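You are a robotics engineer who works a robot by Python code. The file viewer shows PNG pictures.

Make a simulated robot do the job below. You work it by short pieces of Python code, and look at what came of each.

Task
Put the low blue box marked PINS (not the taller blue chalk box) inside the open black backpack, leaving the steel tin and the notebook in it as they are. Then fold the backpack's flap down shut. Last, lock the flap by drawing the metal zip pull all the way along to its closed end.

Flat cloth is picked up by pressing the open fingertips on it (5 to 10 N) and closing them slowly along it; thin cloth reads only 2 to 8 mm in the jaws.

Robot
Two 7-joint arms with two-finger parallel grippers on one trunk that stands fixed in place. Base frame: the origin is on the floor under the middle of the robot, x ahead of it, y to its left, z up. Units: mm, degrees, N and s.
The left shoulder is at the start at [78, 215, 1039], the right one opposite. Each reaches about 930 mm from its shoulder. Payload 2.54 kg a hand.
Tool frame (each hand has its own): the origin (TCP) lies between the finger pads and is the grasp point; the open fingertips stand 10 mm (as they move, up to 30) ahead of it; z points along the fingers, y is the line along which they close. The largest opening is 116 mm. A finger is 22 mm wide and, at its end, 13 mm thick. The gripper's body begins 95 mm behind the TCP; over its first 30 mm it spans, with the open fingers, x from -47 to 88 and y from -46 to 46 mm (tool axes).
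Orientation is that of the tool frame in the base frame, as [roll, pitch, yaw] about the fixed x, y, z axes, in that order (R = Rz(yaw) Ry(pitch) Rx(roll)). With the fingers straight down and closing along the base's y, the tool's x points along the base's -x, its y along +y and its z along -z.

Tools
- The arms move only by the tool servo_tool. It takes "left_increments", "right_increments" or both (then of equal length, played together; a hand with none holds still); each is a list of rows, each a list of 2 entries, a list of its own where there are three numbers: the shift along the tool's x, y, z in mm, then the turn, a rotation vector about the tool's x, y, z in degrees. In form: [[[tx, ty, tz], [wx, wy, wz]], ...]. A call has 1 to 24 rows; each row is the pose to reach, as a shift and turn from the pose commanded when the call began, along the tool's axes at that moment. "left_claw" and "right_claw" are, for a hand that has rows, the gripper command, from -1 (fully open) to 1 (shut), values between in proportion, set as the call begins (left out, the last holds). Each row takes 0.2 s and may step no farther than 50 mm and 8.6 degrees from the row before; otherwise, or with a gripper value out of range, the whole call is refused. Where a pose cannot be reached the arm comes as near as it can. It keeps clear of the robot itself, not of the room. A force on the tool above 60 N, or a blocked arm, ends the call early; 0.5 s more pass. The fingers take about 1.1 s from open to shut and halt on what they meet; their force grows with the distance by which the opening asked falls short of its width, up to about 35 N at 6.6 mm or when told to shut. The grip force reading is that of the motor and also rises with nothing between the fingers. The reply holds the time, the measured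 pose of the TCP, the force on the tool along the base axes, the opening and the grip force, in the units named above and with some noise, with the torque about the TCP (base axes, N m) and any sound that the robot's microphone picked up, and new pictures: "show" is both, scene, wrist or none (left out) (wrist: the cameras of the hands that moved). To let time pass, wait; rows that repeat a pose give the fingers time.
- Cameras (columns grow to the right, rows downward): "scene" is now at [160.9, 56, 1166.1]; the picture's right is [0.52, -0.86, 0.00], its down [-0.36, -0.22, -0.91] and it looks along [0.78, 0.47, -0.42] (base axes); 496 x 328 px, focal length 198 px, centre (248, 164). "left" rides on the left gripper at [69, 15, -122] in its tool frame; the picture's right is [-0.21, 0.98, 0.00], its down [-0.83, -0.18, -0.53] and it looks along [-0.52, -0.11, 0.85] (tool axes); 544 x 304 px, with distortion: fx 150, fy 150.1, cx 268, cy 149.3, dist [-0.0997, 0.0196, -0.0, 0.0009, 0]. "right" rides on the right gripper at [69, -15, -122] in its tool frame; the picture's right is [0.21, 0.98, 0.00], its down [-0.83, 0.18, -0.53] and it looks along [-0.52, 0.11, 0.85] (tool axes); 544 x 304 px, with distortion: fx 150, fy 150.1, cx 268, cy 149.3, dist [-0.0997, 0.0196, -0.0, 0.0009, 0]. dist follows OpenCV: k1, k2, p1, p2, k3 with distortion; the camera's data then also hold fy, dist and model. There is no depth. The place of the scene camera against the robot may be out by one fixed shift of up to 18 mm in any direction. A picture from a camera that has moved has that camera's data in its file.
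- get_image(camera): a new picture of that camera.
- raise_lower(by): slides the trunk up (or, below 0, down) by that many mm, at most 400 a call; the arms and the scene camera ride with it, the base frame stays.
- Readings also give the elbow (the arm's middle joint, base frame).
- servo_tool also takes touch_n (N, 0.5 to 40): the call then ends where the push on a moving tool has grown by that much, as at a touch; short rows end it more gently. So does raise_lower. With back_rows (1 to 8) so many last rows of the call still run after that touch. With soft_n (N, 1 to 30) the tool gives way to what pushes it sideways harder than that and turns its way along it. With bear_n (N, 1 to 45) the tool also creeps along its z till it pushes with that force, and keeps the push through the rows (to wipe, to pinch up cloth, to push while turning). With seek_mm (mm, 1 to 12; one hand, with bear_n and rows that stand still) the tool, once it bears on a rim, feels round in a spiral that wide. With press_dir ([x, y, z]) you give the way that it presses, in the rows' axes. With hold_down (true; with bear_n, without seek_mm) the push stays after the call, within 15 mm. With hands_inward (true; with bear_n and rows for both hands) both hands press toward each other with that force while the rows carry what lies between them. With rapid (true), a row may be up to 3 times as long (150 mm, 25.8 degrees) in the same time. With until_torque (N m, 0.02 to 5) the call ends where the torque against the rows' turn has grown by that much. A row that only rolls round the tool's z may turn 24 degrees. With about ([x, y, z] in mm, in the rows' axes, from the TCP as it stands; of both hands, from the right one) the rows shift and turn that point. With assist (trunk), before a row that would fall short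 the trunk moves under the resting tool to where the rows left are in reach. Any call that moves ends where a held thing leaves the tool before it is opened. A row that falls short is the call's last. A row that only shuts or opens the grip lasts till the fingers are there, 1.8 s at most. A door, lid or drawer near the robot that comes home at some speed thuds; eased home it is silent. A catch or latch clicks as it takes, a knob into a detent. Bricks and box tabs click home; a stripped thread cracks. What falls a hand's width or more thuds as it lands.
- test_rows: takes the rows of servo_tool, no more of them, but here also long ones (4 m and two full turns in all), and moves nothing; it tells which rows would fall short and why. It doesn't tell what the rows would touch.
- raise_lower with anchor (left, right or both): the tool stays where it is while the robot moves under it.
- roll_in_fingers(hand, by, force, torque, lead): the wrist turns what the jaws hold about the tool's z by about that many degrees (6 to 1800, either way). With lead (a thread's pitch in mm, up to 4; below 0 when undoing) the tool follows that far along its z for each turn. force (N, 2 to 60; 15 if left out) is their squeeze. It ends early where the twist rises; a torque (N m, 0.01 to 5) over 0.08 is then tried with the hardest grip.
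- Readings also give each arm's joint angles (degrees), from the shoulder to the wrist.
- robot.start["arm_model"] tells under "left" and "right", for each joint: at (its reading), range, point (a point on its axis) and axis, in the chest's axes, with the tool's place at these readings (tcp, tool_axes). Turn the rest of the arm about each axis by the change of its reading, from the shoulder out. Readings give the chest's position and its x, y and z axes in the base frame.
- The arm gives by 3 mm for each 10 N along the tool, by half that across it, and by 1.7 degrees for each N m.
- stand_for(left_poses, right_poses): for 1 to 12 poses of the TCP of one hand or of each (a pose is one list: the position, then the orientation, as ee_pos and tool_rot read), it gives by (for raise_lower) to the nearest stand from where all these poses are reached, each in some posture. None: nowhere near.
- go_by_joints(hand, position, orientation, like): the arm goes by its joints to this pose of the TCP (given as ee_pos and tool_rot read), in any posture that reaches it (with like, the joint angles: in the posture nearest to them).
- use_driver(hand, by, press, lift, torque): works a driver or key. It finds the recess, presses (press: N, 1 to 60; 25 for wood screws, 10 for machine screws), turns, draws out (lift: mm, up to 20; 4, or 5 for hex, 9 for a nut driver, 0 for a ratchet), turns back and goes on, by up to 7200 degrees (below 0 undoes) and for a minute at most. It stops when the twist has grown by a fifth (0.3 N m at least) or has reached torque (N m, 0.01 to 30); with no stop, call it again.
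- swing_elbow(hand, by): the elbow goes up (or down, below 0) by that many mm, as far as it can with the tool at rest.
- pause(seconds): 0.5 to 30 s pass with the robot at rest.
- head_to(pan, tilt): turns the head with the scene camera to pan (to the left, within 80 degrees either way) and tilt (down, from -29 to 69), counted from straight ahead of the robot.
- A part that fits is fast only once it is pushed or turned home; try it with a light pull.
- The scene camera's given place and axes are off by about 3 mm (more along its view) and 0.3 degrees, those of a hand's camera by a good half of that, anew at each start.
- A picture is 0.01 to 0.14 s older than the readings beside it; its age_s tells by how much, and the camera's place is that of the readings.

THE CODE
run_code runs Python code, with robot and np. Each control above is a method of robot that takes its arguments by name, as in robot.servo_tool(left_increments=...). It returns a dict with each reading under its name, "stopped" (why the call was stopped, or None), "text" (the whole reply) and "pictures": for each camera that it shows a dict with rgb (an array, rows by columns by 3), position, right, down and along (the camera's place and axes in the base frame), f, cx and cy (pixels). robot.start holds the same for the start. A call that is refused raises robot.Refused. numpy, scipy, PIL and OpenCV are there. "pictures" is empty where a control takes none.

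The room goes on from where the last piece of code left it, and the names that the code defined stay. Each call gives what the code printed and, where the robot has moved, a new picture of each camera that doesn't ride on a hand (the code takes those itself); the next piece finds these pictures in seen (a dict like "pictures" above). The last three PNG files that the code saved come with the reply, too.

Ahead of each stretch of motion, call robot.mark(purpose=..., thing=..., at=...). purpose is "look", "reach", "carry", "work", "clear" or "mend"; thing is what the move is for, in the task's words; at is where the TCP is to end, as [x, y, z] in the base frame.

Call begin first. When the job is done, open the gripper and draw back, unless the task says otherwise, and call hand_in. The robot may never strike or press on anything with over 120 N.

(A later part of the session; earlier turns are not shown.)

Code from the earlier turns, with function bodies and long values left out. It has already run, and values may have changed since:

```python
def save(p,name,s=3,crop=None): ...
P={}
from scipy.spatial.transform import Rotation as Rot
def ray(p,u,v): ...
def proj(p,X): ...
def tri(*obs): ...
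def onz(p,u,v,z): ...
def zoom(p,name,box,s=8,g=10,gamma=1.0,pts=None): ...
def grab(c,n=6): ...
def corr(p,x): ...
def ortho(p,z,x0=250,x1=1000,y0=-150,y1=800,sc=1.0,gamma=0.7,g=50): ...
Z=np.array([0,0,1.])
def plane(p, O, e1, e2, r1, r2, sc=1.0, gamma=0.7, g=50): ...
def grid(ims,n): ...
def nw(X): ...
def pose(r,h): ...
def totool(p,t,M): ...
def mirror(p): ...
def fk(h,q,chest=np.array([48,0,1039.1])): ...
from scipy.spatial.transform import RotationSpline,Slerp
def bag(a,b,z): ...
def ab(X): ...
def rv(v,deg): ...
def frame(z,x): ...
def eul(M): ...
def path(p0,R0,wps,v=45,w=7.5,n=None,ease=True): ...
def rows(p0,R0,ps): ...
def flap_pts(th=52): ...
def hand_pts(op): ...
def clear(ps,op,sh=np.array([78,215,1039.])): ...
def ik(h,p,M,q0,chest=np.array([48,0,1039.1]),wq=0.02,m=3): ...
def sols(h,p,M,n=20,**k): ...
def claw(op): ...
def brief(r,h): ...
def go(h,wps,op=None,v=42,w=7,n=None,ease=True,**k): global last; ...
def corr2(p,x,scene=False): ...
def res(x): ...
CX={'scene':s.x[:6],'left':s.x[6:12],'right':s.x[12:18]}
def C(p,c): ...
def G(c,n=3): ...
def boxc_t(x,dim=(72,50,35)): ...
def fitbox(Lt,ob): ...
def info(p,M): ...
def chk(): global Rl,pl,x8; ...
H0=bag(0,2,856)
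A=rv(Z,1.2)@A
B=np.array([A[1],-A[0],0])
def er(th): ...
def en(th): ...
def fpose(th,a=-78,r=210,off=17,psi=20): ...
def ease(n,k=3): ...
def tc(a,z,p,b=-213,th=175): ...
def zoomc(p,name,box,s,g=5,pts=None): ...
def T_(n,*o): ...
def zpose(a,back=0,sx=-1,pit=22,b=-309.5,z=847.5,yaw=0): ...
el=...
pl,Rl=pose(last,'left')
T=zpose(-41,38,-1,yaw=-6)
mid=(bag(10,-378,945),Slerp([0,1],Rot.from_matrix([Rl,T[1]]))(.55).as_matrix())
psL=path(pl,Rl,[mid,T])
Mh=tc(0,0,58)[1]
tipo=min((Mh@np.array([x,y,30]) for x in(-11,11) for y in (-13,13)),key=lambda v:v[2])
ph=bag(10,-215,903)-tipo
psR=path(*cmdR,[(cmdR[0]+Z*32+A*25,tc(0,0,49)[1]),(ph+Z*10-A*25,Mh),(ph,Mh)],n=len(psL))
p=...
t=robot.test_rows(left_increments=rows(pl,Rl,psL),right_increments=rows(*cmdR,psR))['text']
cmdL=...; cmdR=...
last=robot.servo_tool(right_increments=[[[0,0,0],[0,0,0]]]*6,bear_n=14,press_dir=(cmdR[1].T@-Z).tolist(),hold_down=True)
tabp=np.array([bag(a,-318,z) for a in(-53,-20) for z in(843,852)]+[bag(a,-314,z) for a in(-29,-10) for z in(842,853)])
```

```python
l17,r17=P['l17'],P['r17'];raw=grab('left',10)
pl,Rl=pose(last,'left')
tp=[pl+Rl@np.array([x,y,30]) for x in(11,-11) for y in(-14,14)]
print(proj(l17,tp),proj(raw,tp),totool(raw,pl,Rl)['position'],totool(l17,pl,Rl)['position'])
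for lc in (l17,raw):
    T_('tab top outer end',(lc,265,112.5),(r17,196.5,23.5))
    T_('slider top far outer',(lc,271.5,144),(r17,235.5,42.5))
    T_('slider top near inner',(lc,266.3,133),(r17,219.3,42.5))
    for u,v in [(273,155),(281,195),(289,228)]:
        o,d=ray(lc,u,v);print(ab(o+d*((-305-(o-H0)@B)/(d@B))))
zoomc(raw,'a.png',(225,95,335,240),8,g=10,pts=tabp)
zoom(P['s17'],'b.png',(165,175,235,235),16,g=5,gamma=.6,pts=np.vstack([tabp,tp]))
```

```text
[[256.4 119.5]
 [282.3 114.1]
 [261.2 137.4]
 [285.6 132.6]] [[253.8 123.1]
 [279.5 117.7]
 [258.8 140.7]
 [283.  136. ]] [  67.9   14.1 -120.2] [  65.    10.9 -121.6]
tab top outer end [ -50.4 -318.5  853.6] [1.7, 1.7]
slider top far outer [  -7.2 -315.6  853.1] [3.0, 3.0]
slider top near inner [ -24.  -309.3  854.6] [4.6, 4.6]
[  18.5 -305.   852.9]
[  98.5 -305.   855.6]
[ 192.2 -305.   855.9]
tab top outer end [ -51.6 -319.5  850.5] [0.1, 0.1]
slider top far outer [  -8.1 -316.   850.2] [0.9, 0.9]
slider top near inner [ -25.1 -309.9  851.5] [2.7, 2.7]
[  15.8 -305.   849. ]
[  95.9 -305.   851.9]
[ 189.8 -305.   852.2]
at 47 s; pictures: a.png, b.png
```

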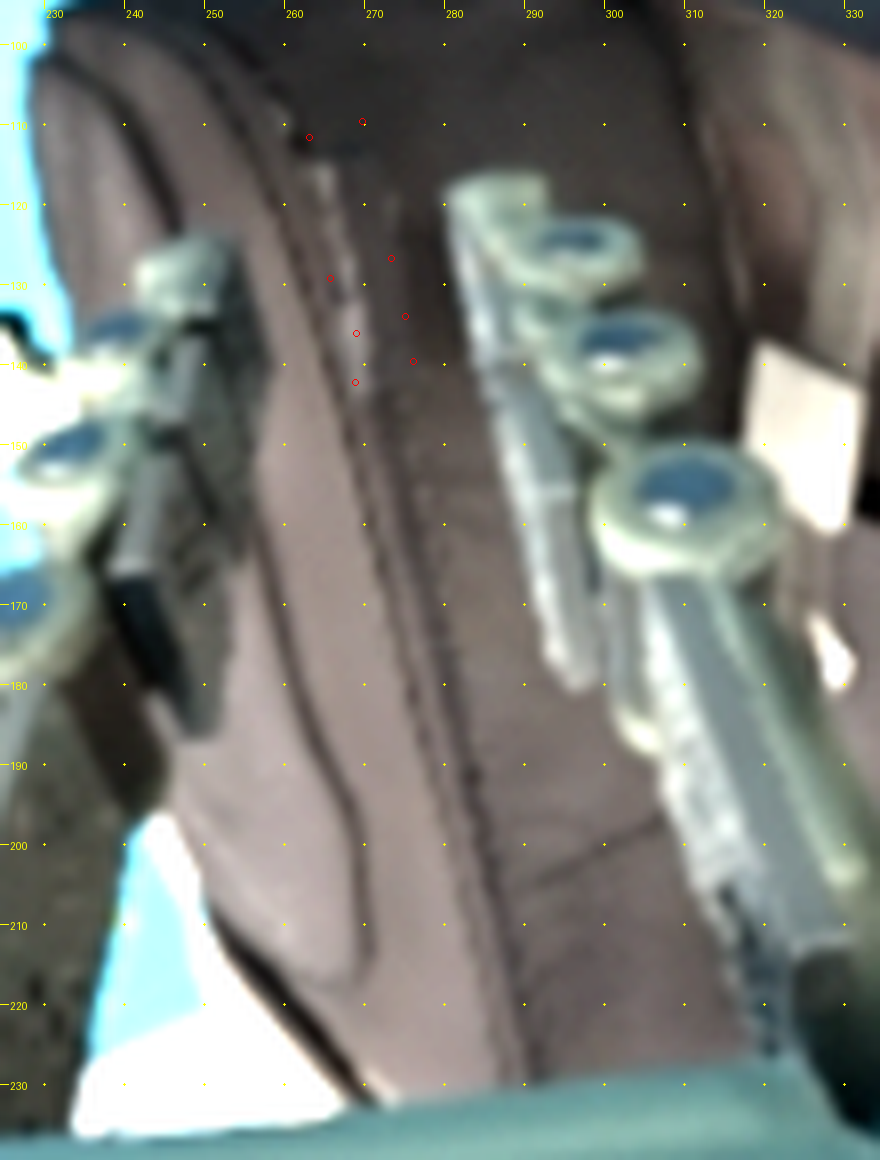

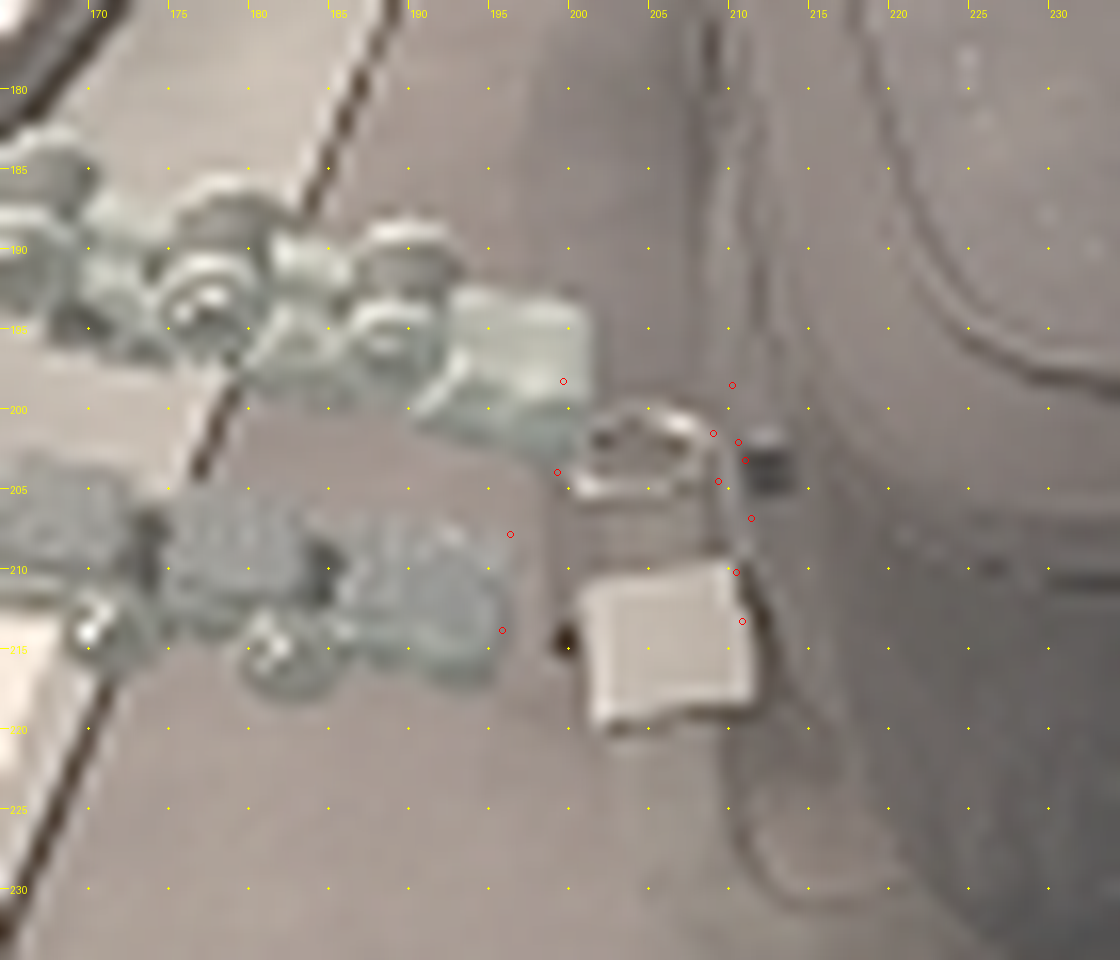

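```python
CX['left']=np.zeros(6)
def zp(a,back=0,db=0,dz=0):
    p,M=zpose(a,back,-1,yaw=-6,b=-310.5,z=846.3);return p+db*B+dz*Z,M
robot.mark(purpose='reach',thing='metal zip pull',at=zp(-39)[0].tolist())
ps=path(*cmdL,[zp(-39)],n=5)
last=robot.servo_tool(left_increments=rows(*cmdL,ps),left_claw=claw(20));brief(last,'left');brief(last,'right');cmdL=ps[-1];print(ab(cmdL[0]))
def look3(rb=(170,0,290,90)):
    P['rz']=G('right',4);P['sz']=G('scene');P['lz']=G('left',8)
    zoomc(P['lz'],'a.png',(225,95,315,185),11,g=10);zoom(P['rz'],'b.png',rb,int(1100/(rb[2]-rb[0])),gamma=.7);zoom(P['sz'],'c.png',(165,135,245,235),11,g=10,gamma=.6)
look3()
```

```text
t 49.1 stopped None pos [345.4, 389.0, 855.2] ab [ -38.  -339.   855.2] rot [-112.0, -1.9, -127.5] F [0.5, -0.7, 0.2] T [0.01, -0.05, 0.01] w 20.0 0.1 q [113.1, 140.4, -115.1, 127.9, 129.2, -52.9, 24.8] elb [-157.0, 451.4, 929.6]
t 49.1 stopped None pos [471.7, 356.3, 915.5] ab [   2.3 -214.9  915.5] rot [145.4, -19.6, 154.4] F [-3.0, -0.5, 14.1] T [0.04, 0.05, 0.0] w 0.0 29.0 q [127.2, -20.5, -125.1, 71.5, -7.4, 31.6, -100.7] elb [343.2, -78.7, 1224.0]
[ -36.7 -338.2  855.1]
at 49 s; pictures: scene, a.png, b.png, c.png
```

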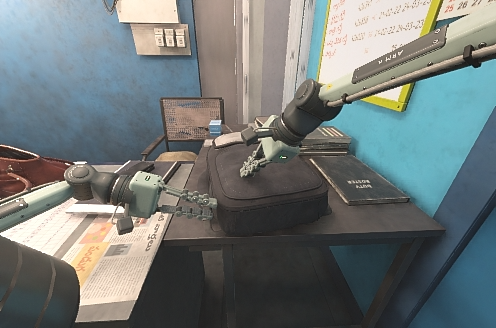

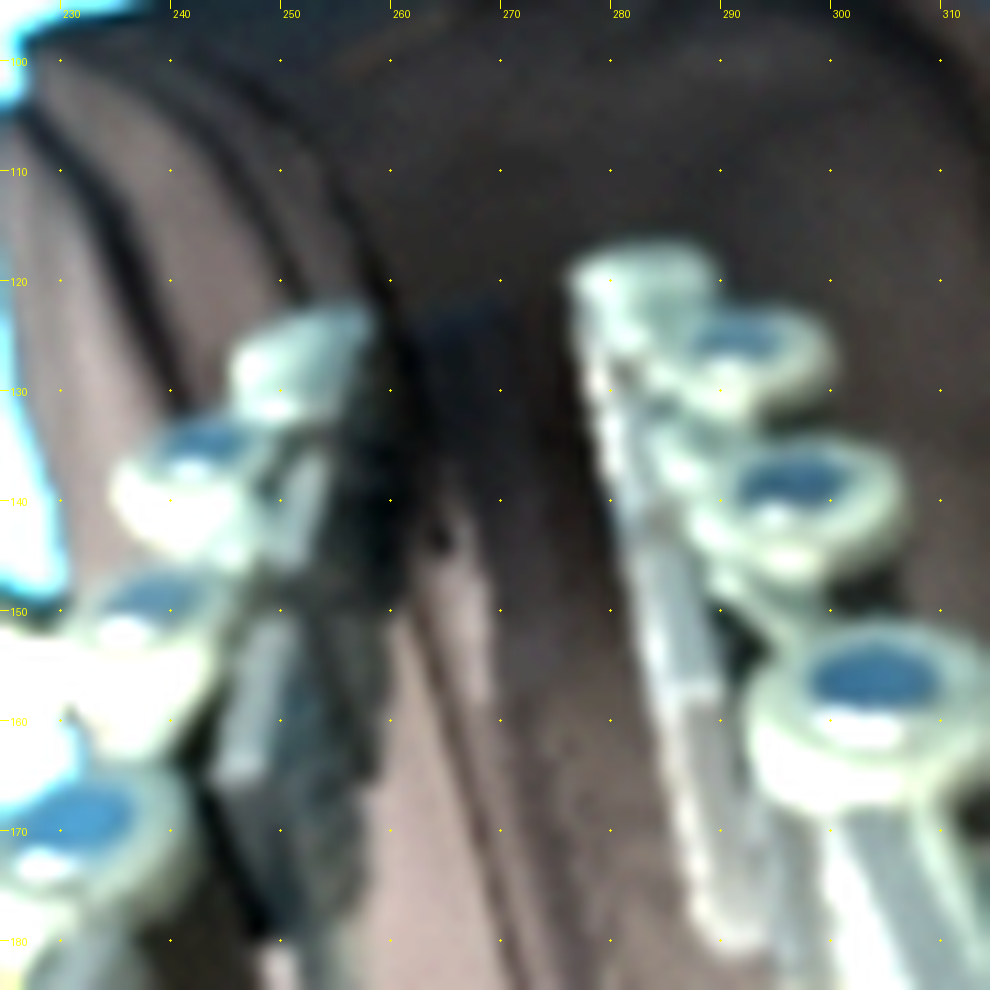

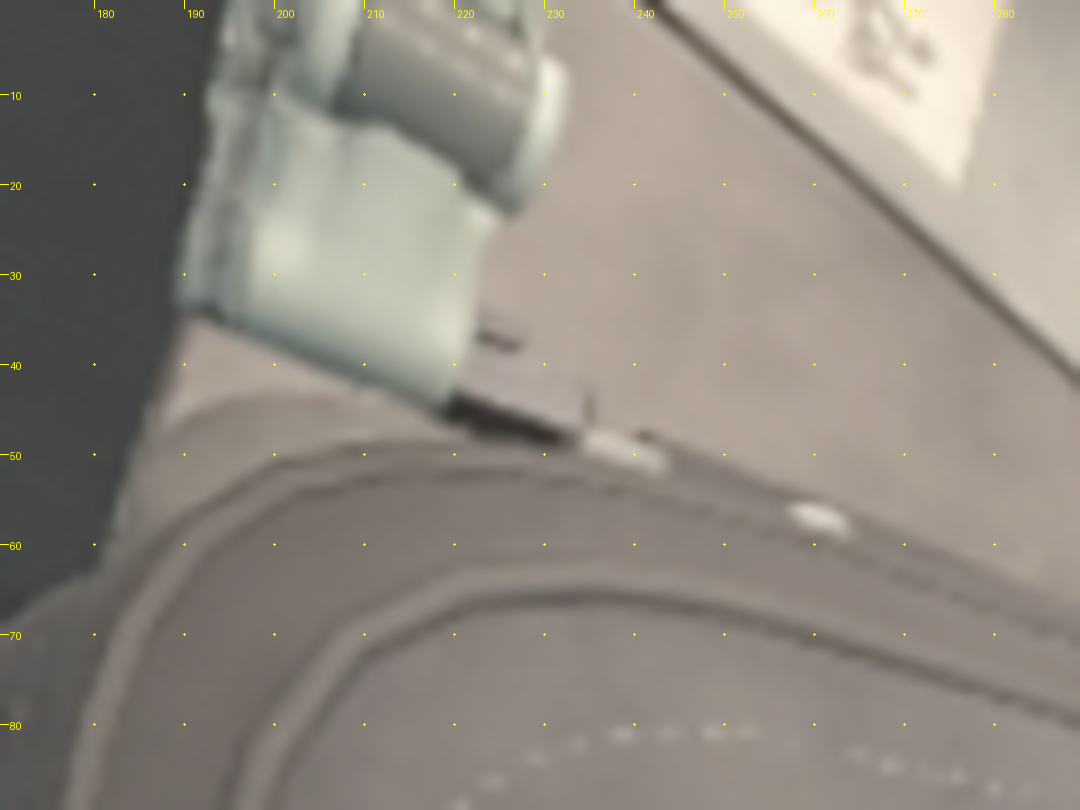

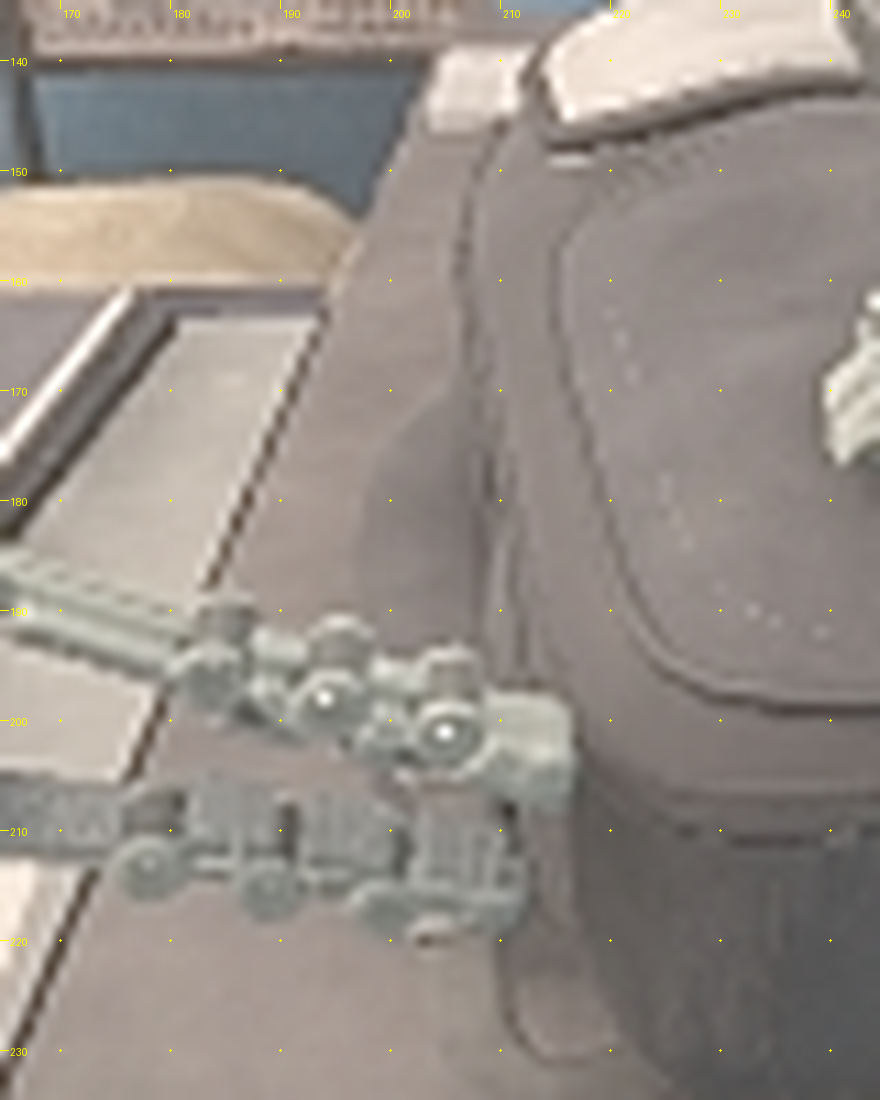

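```python
ps=[zp(-39,-1)]*3
last=robot.servo_tool(left_increments=rows(*cmdL,ps),left_claw=1);brief(last,'left');brief(last,'right');cmdL=ps[-1];print(last.get('left_mean force'))
look3()
```

```text
t 50.4 stopped None pos [347.5, 389.1, 856.0] ab [ -36.8 -337.2  856. ] rot [-111.7, -1.9, -127.5] F [2.8, -1.1, 2.2] T [-0.06, -0.1, 0.18] w 10.2 34.8 q [113.3, 140.3, -115.3, 128.0, 129.2, -52.6, 24.7] elb [-154.9, 452.3, 930.6]
t 50.4 stopped None pos [471.7, 356.3, 915.5] ab [   2.3 -214.9  915.5] rot [145.4, -19.6, 154.3] F [-2.2, -2.3, 16.7] T [0.02, -0.09, -0.06] w 0.0 29.6 q [127.2, -20.5, -125.2, 71.5, -7.4, 31.6, -100.7] elb [339.9, -77.7, 1226.5]
[1.37, -0.92, 2.88]
at 50 s; pictures: scene, a.png, b.png, c.png
```

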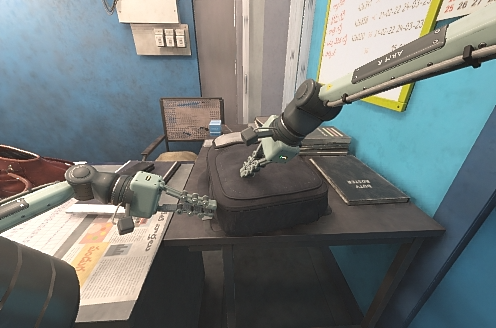

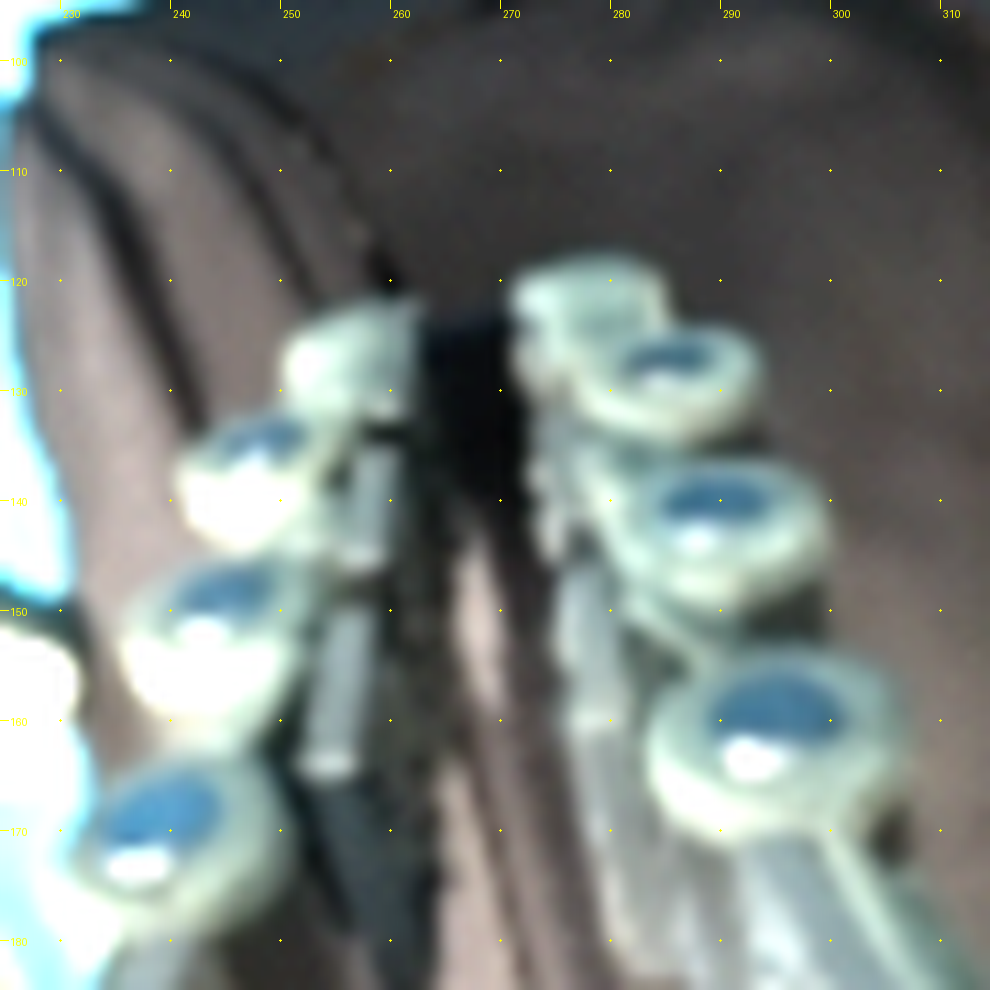

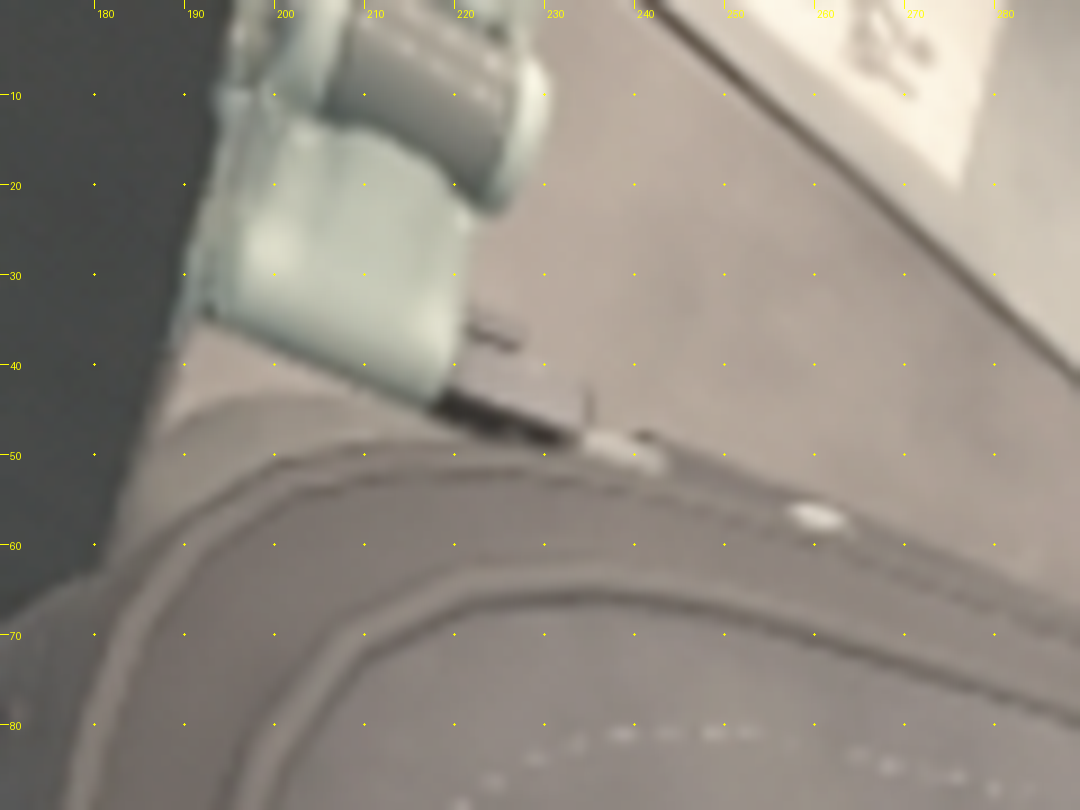

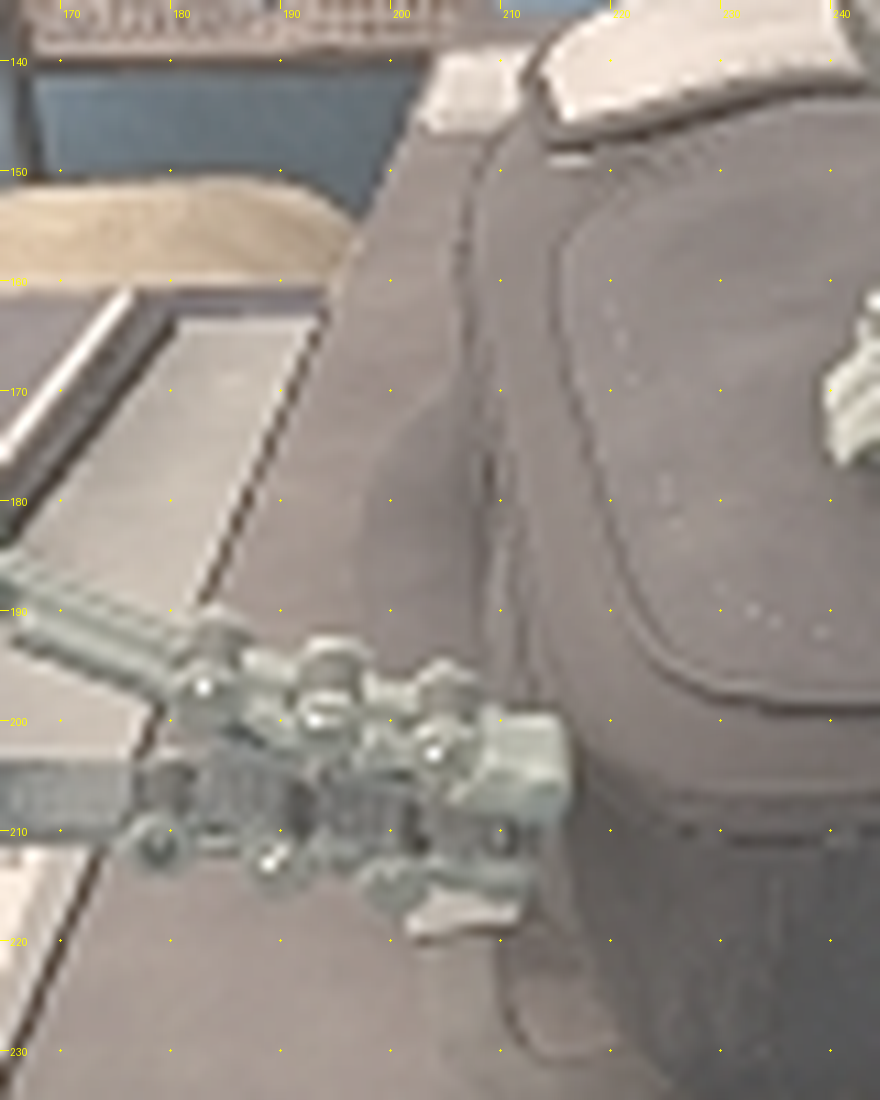

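```python
robot.mark(purpose='work',thing='metal zip pull',at=(cmdL[0]+A*275).tolist())
def fab(h='left'):
    F=np.array(last[h+'_force']);print(h,'F a,b,z',np.array([F@A,F@B,F[2]]),[l for l in last['text'].split('\n') if 'reach' in l or 'heard' in l or 'pressing' in l])
pz0=cmdL[0].copy()
ps=[(cmdL[0]+(A*100+Z*.8)*s_,cmdL[1]) for s_ in ease(20,2)]
last=robot.servo_tool(left_increments=rows(*cmdL,ps),touch_n=18);brief(last,'left');fab();fab('right')
if last['stopped'] is None: cmdL=ps[-1]
look3((190,10,370,130))
```

```text
t 55.1 stopped None pos [400.3, 467.0, 855.1] ab [  57.3 -334.6  855.1] rot [-111.6, -1.0, -129.2] F [-2.2, -8.8, 2.0] T [0.36, -0.44, -0.59] w 10.3 35.3 q [120.3, 127.9, -117.8, 109.0, 134.2, -58.6, 19.2] elb [-90.6, 500.3, 929.4]
left F a,b,z [-8.6  2.9  2. ] ['right_still pressing with: 14']
right F a,b,z [ 3.1 -1.7 13.9] ['right_still pressing with: 14']
at 55 s; pictures: scene, a.png, b.png, c.png
```

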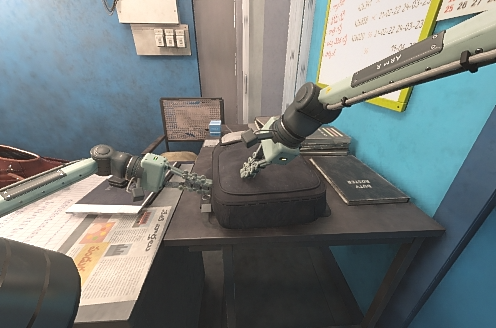

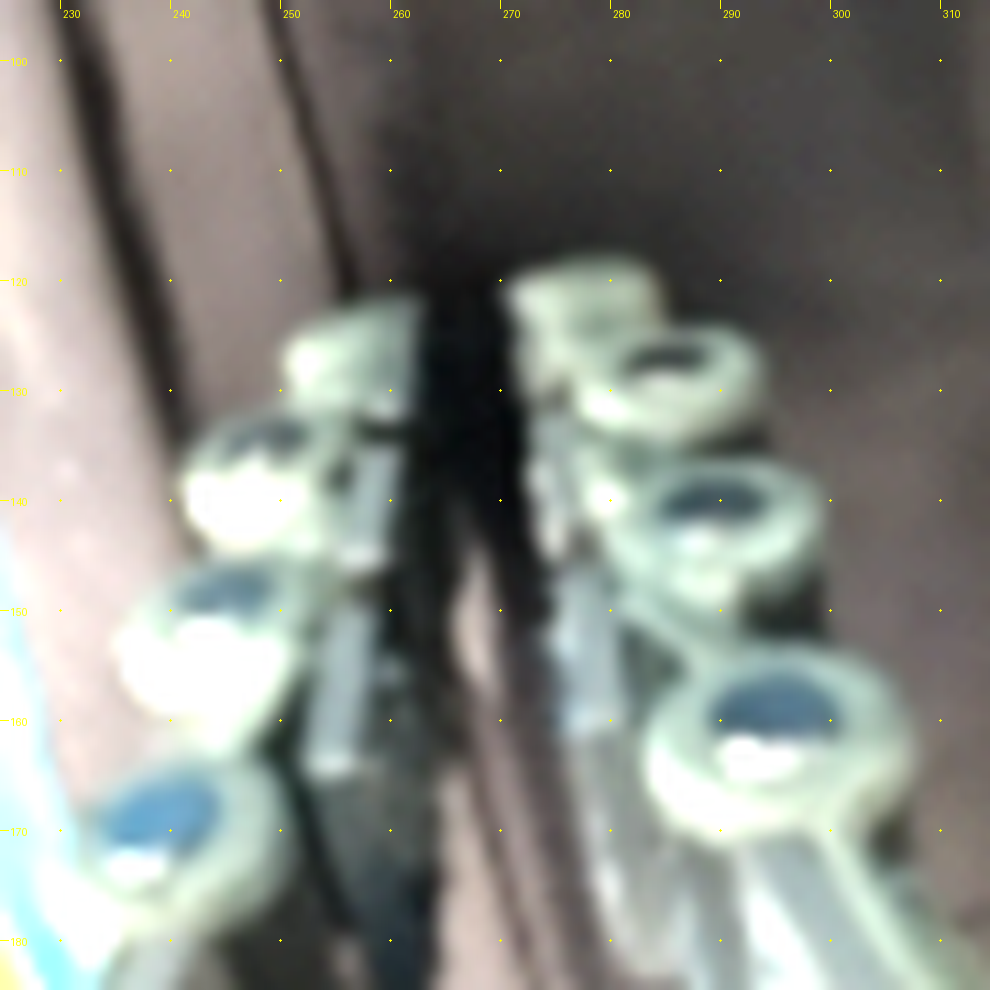

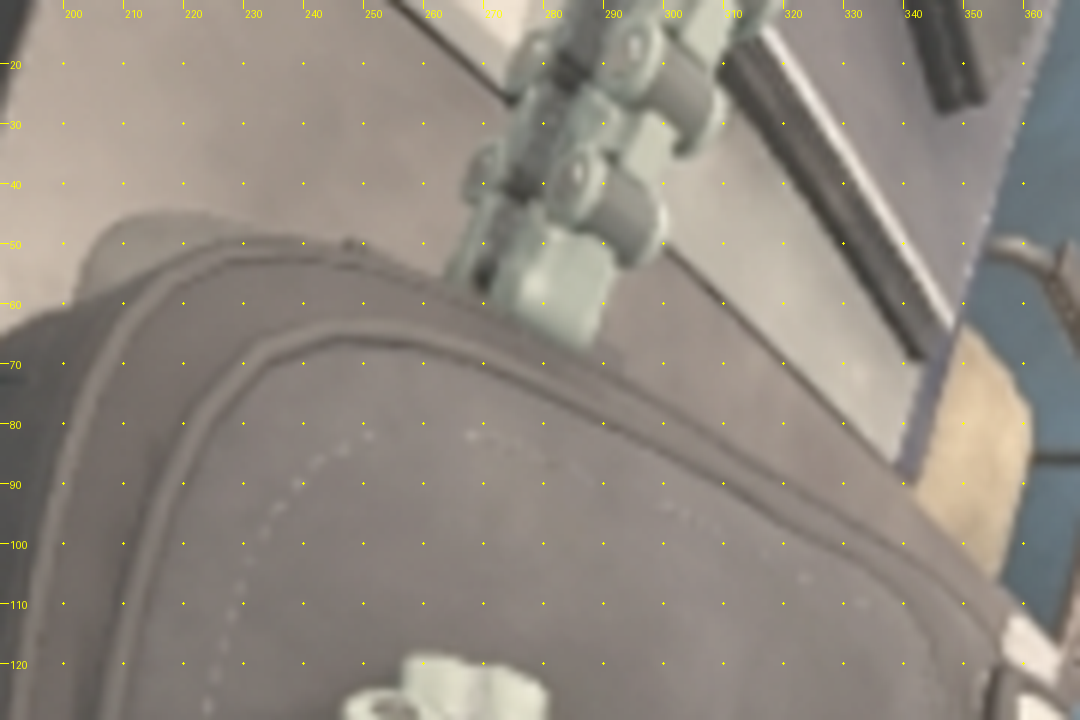

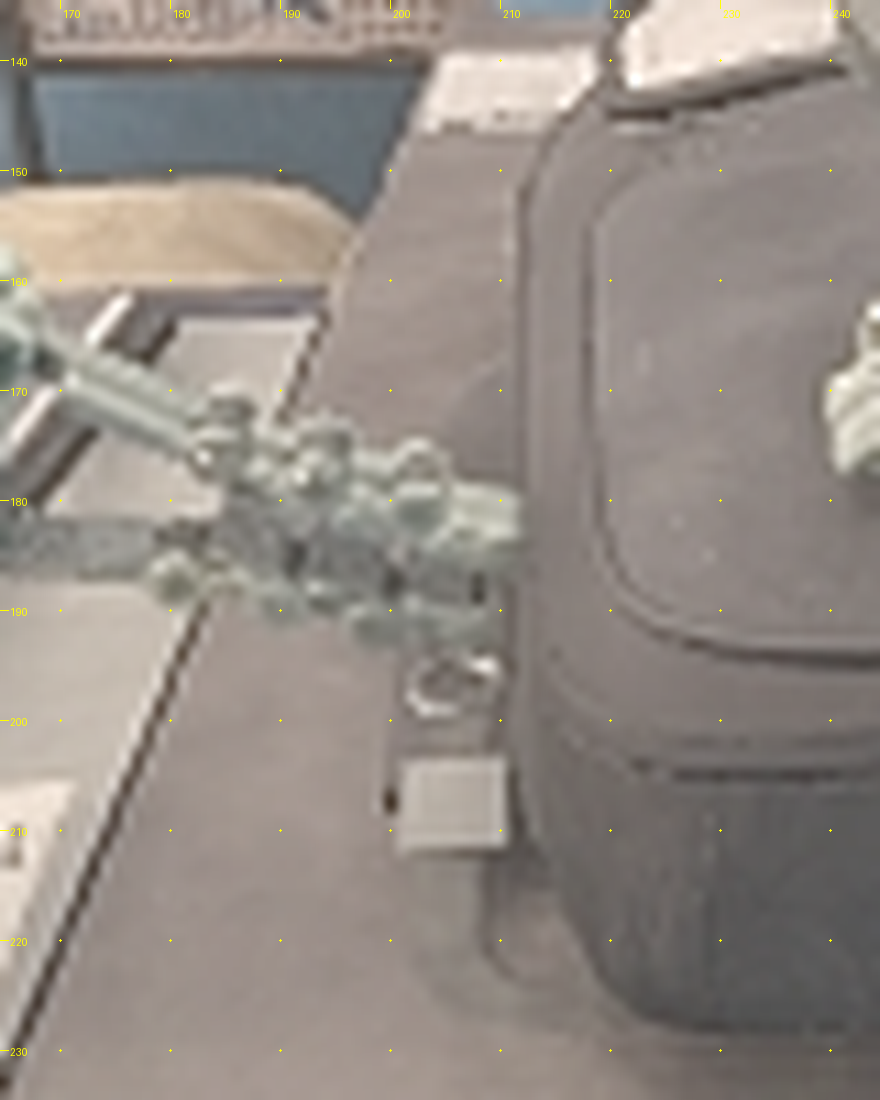

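```python
print(last['text'])
P['r18'],P['s18'],P['l18']=P['rz'],P['sz'],P['lz']
grid([plane(p,bag(0,0,z),-A,B,(-380,120),(-380,60),sc=1.5,g=20,gamma=.55) for z,pp in ((852,(P['s17'],P['s18'])),(858,(P['r17'],P['r18']))) for p in pp],2).save('a.png')
save(P['lz'],'b.png');save(P['sz'],'c.png')
```

```text
t: 55.1
left_ee_pos: [400.3, 467.0, 855.1]
left_tool_rot: [-111.6, -1.0, -129.2]
left_force: [-2.2, -8.8, 2.0]
left_ft_torque: [0.36, -0.44, -0.59]
left_grip_width: 10.3
left_grip_force: 35.3
left_joint angles: [120.3, 127.9, -117.8, 109.0, 134.2, -58.6, 19.2]
left_elbow: [-90.6, 500.3, 929.4]
right_ee_pos: [472.5, 357.6, 913.1]
right_tool_rot: [144.8, -19.5, 154.4]
right_force: [0.2, 3.5, 13.9]
right_still pressing with: 14
right_ft_torque: [0.2, -0.1, 0.03]
right_grip_width: 0.0
right_grip_force: 29.3
right_joint angles: [126.7, -20.6, -125.3, 71.4, -7.6, 30.8, -100.9]
right_elbow: [342.9, -74.8, 1222.8]
left joints allow a turn about the tool's z of: [210.0, -170.0]
trunk travel left (down, up): [-275.0, 14.0]
chest position: [47.3, -1.2, 1039.3]
chest axes: [[1.0, 0.0, 0.0014], [0.0, 1.0, 0.0014], [-0.0014, -0.0014, 1.0]]
head pan, tilt: [41.9, 27.0]
at 55 s; pictures: a.png, b.png, c.png
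```

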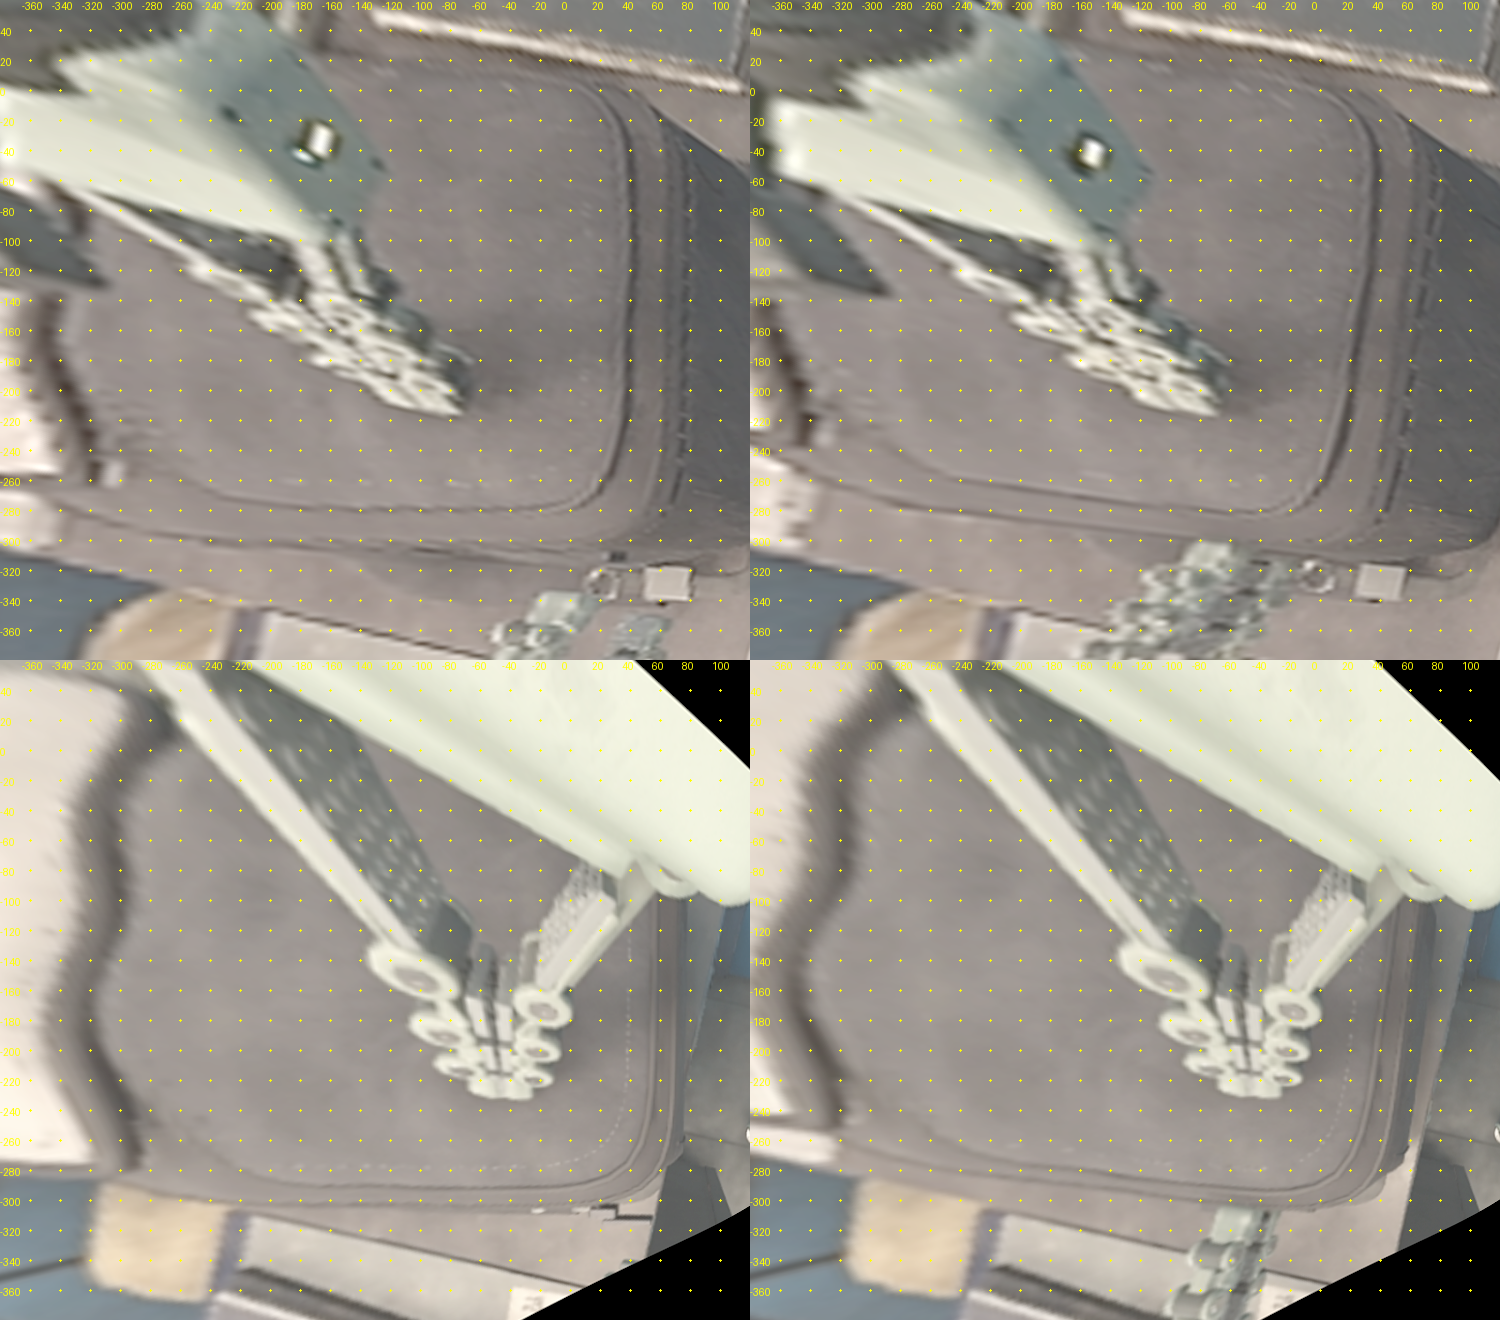

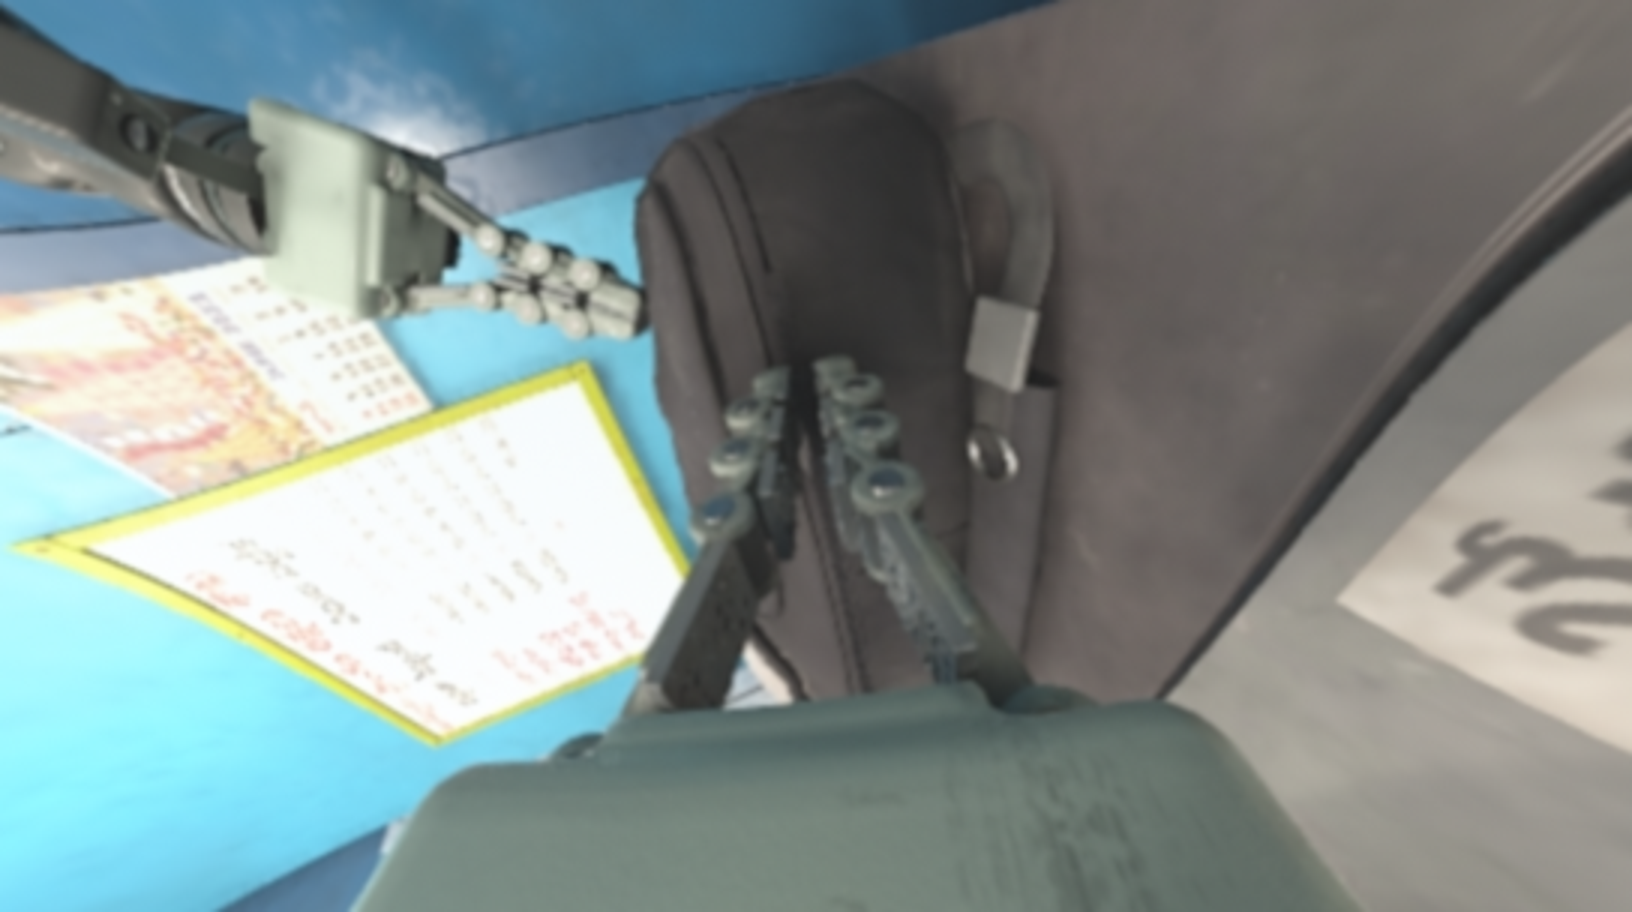

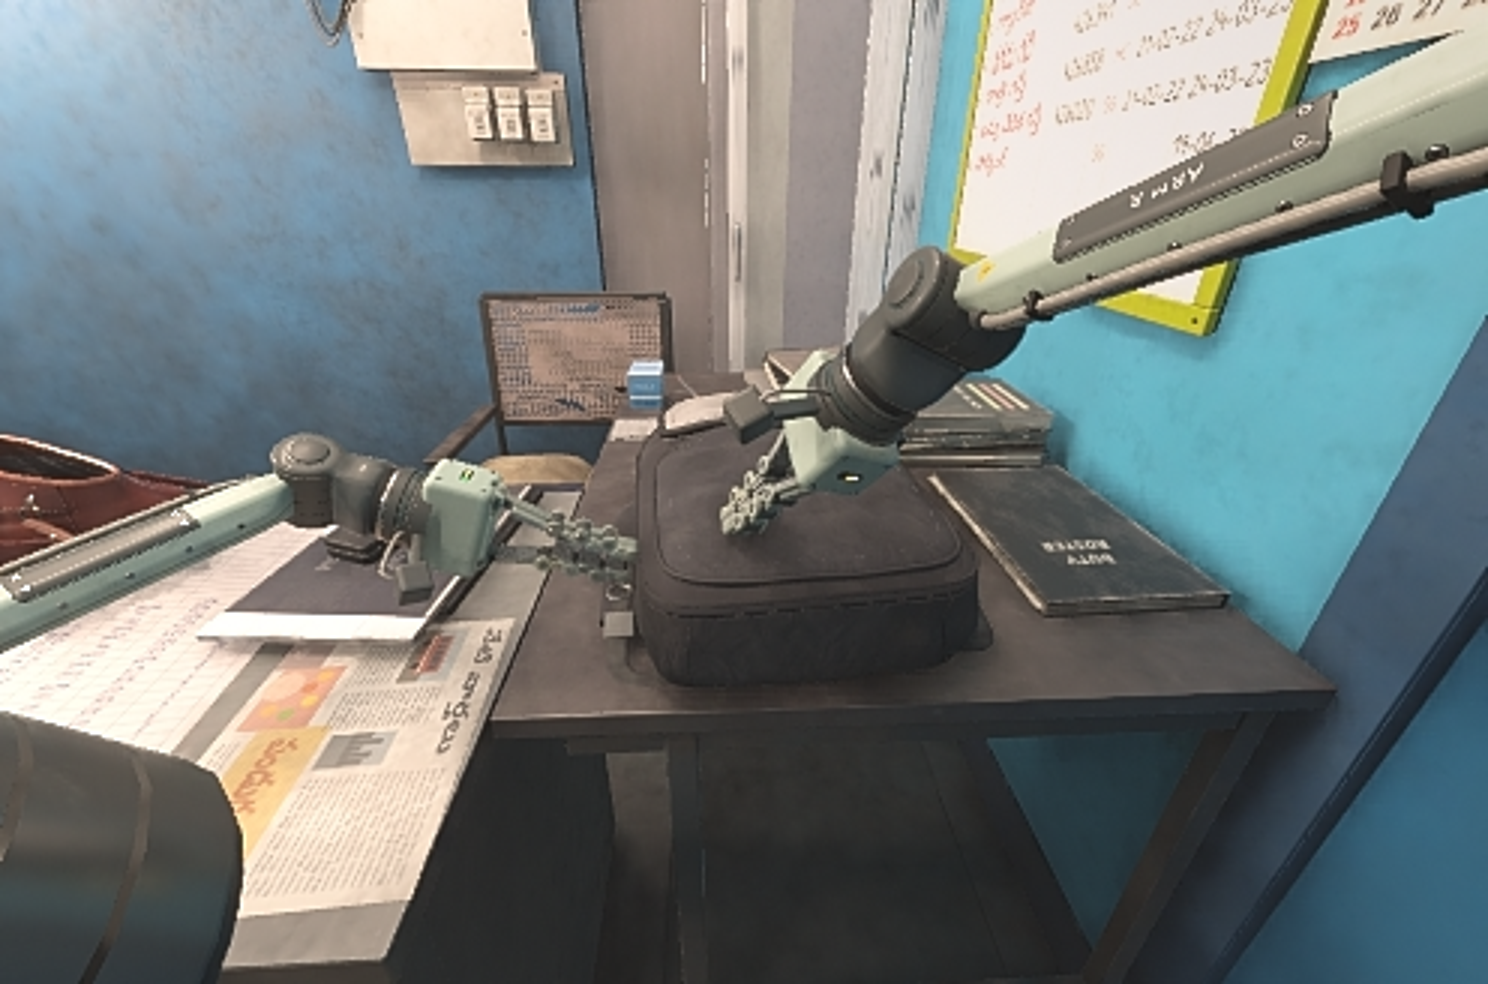

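```python
A2=rv(Z,-4.8)@A;B2=rv(Z,-4.8)@B
pl,Rl=pose(last,'left');tabT=np.array([0,0,22.]);tabw=pl+Rl@tabT
M2=rv(Z,-4.4)@cmdL[1]
M2=min((rv(A2,s_*9)@M2 for s_ in(1,-1)),key=lambda M:abs(M[2,2]));print(M2[2,2],ab(tabw))
def zq(d,db=0,dz=0): return tabw+A2*d+B2*db+Z*dz-M2@tabT,M2
sl=Slerp([0,1],Rot.from_matrix([cmdL[1],M2]));t0=cmdL[0]+cmdL[1]@tabT
ps=[(t0+(tabw+A2*2-t0)*s_-sl(s_).as_matrix()@tabT,sl(s_).as_matrix()) for s_ in ease(4,2)]
t=robot.test_rows(left_increments=rows(*cmdL,ps+[zq(d) for d in (40,80,120,160,200,230)]))['text'];print(t)
if 'every' in t:
    robot.mark(purpose='work',thing="backpack's flap (hold it down)",at=list(last['right_ee_pos']))
    last=robot.servo_tool(right_increments=[[[0,0,0],[0,0,0]]]*4,bear_n=30,press_dir=(cmdR[1].T@-Z).tolist(),hold_down=True);brief(last,'right');fab('right')
    robot.mark(purpose='work',thing='metal zip pull',at=zq(205)[0].tolist())
    ps+=[zq(2+58*s_) for s_ in ease(12,2)]
    last=robot.servo_tool(left_increments=rows(*cmdL,ps),touch_n=18);brief(last,'left');fab();fab('right')
    if last['stopped'] is None: cmdL=ps[-1]
    print(ab(cmdL[0]))
    look3((190,10,370,130))
    grid([plane(p,bag(0,0,z),-A,B,(-380,120),(-380,-160),sc=1.5,g=20,gamma=.55) for z,pp in ((852,(P['s18'],P['sz'])),(858,(P['r18'],P['rz']))) for p in pp],2).save('c.png')
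```

```text
-0.2256432890036773 [  54.8 -314.3  847. ]
left hand would fall short: row 8, 9, 10 (row 8: joint 3, 5 at its end (1 is at the shoulder); short by 11.0 mm and 0.0 degrees; another posture of the arm reaches the last pose; with assist the robot looks for a place from which the rows are in reach)
at 55 s; pictures: scene
```

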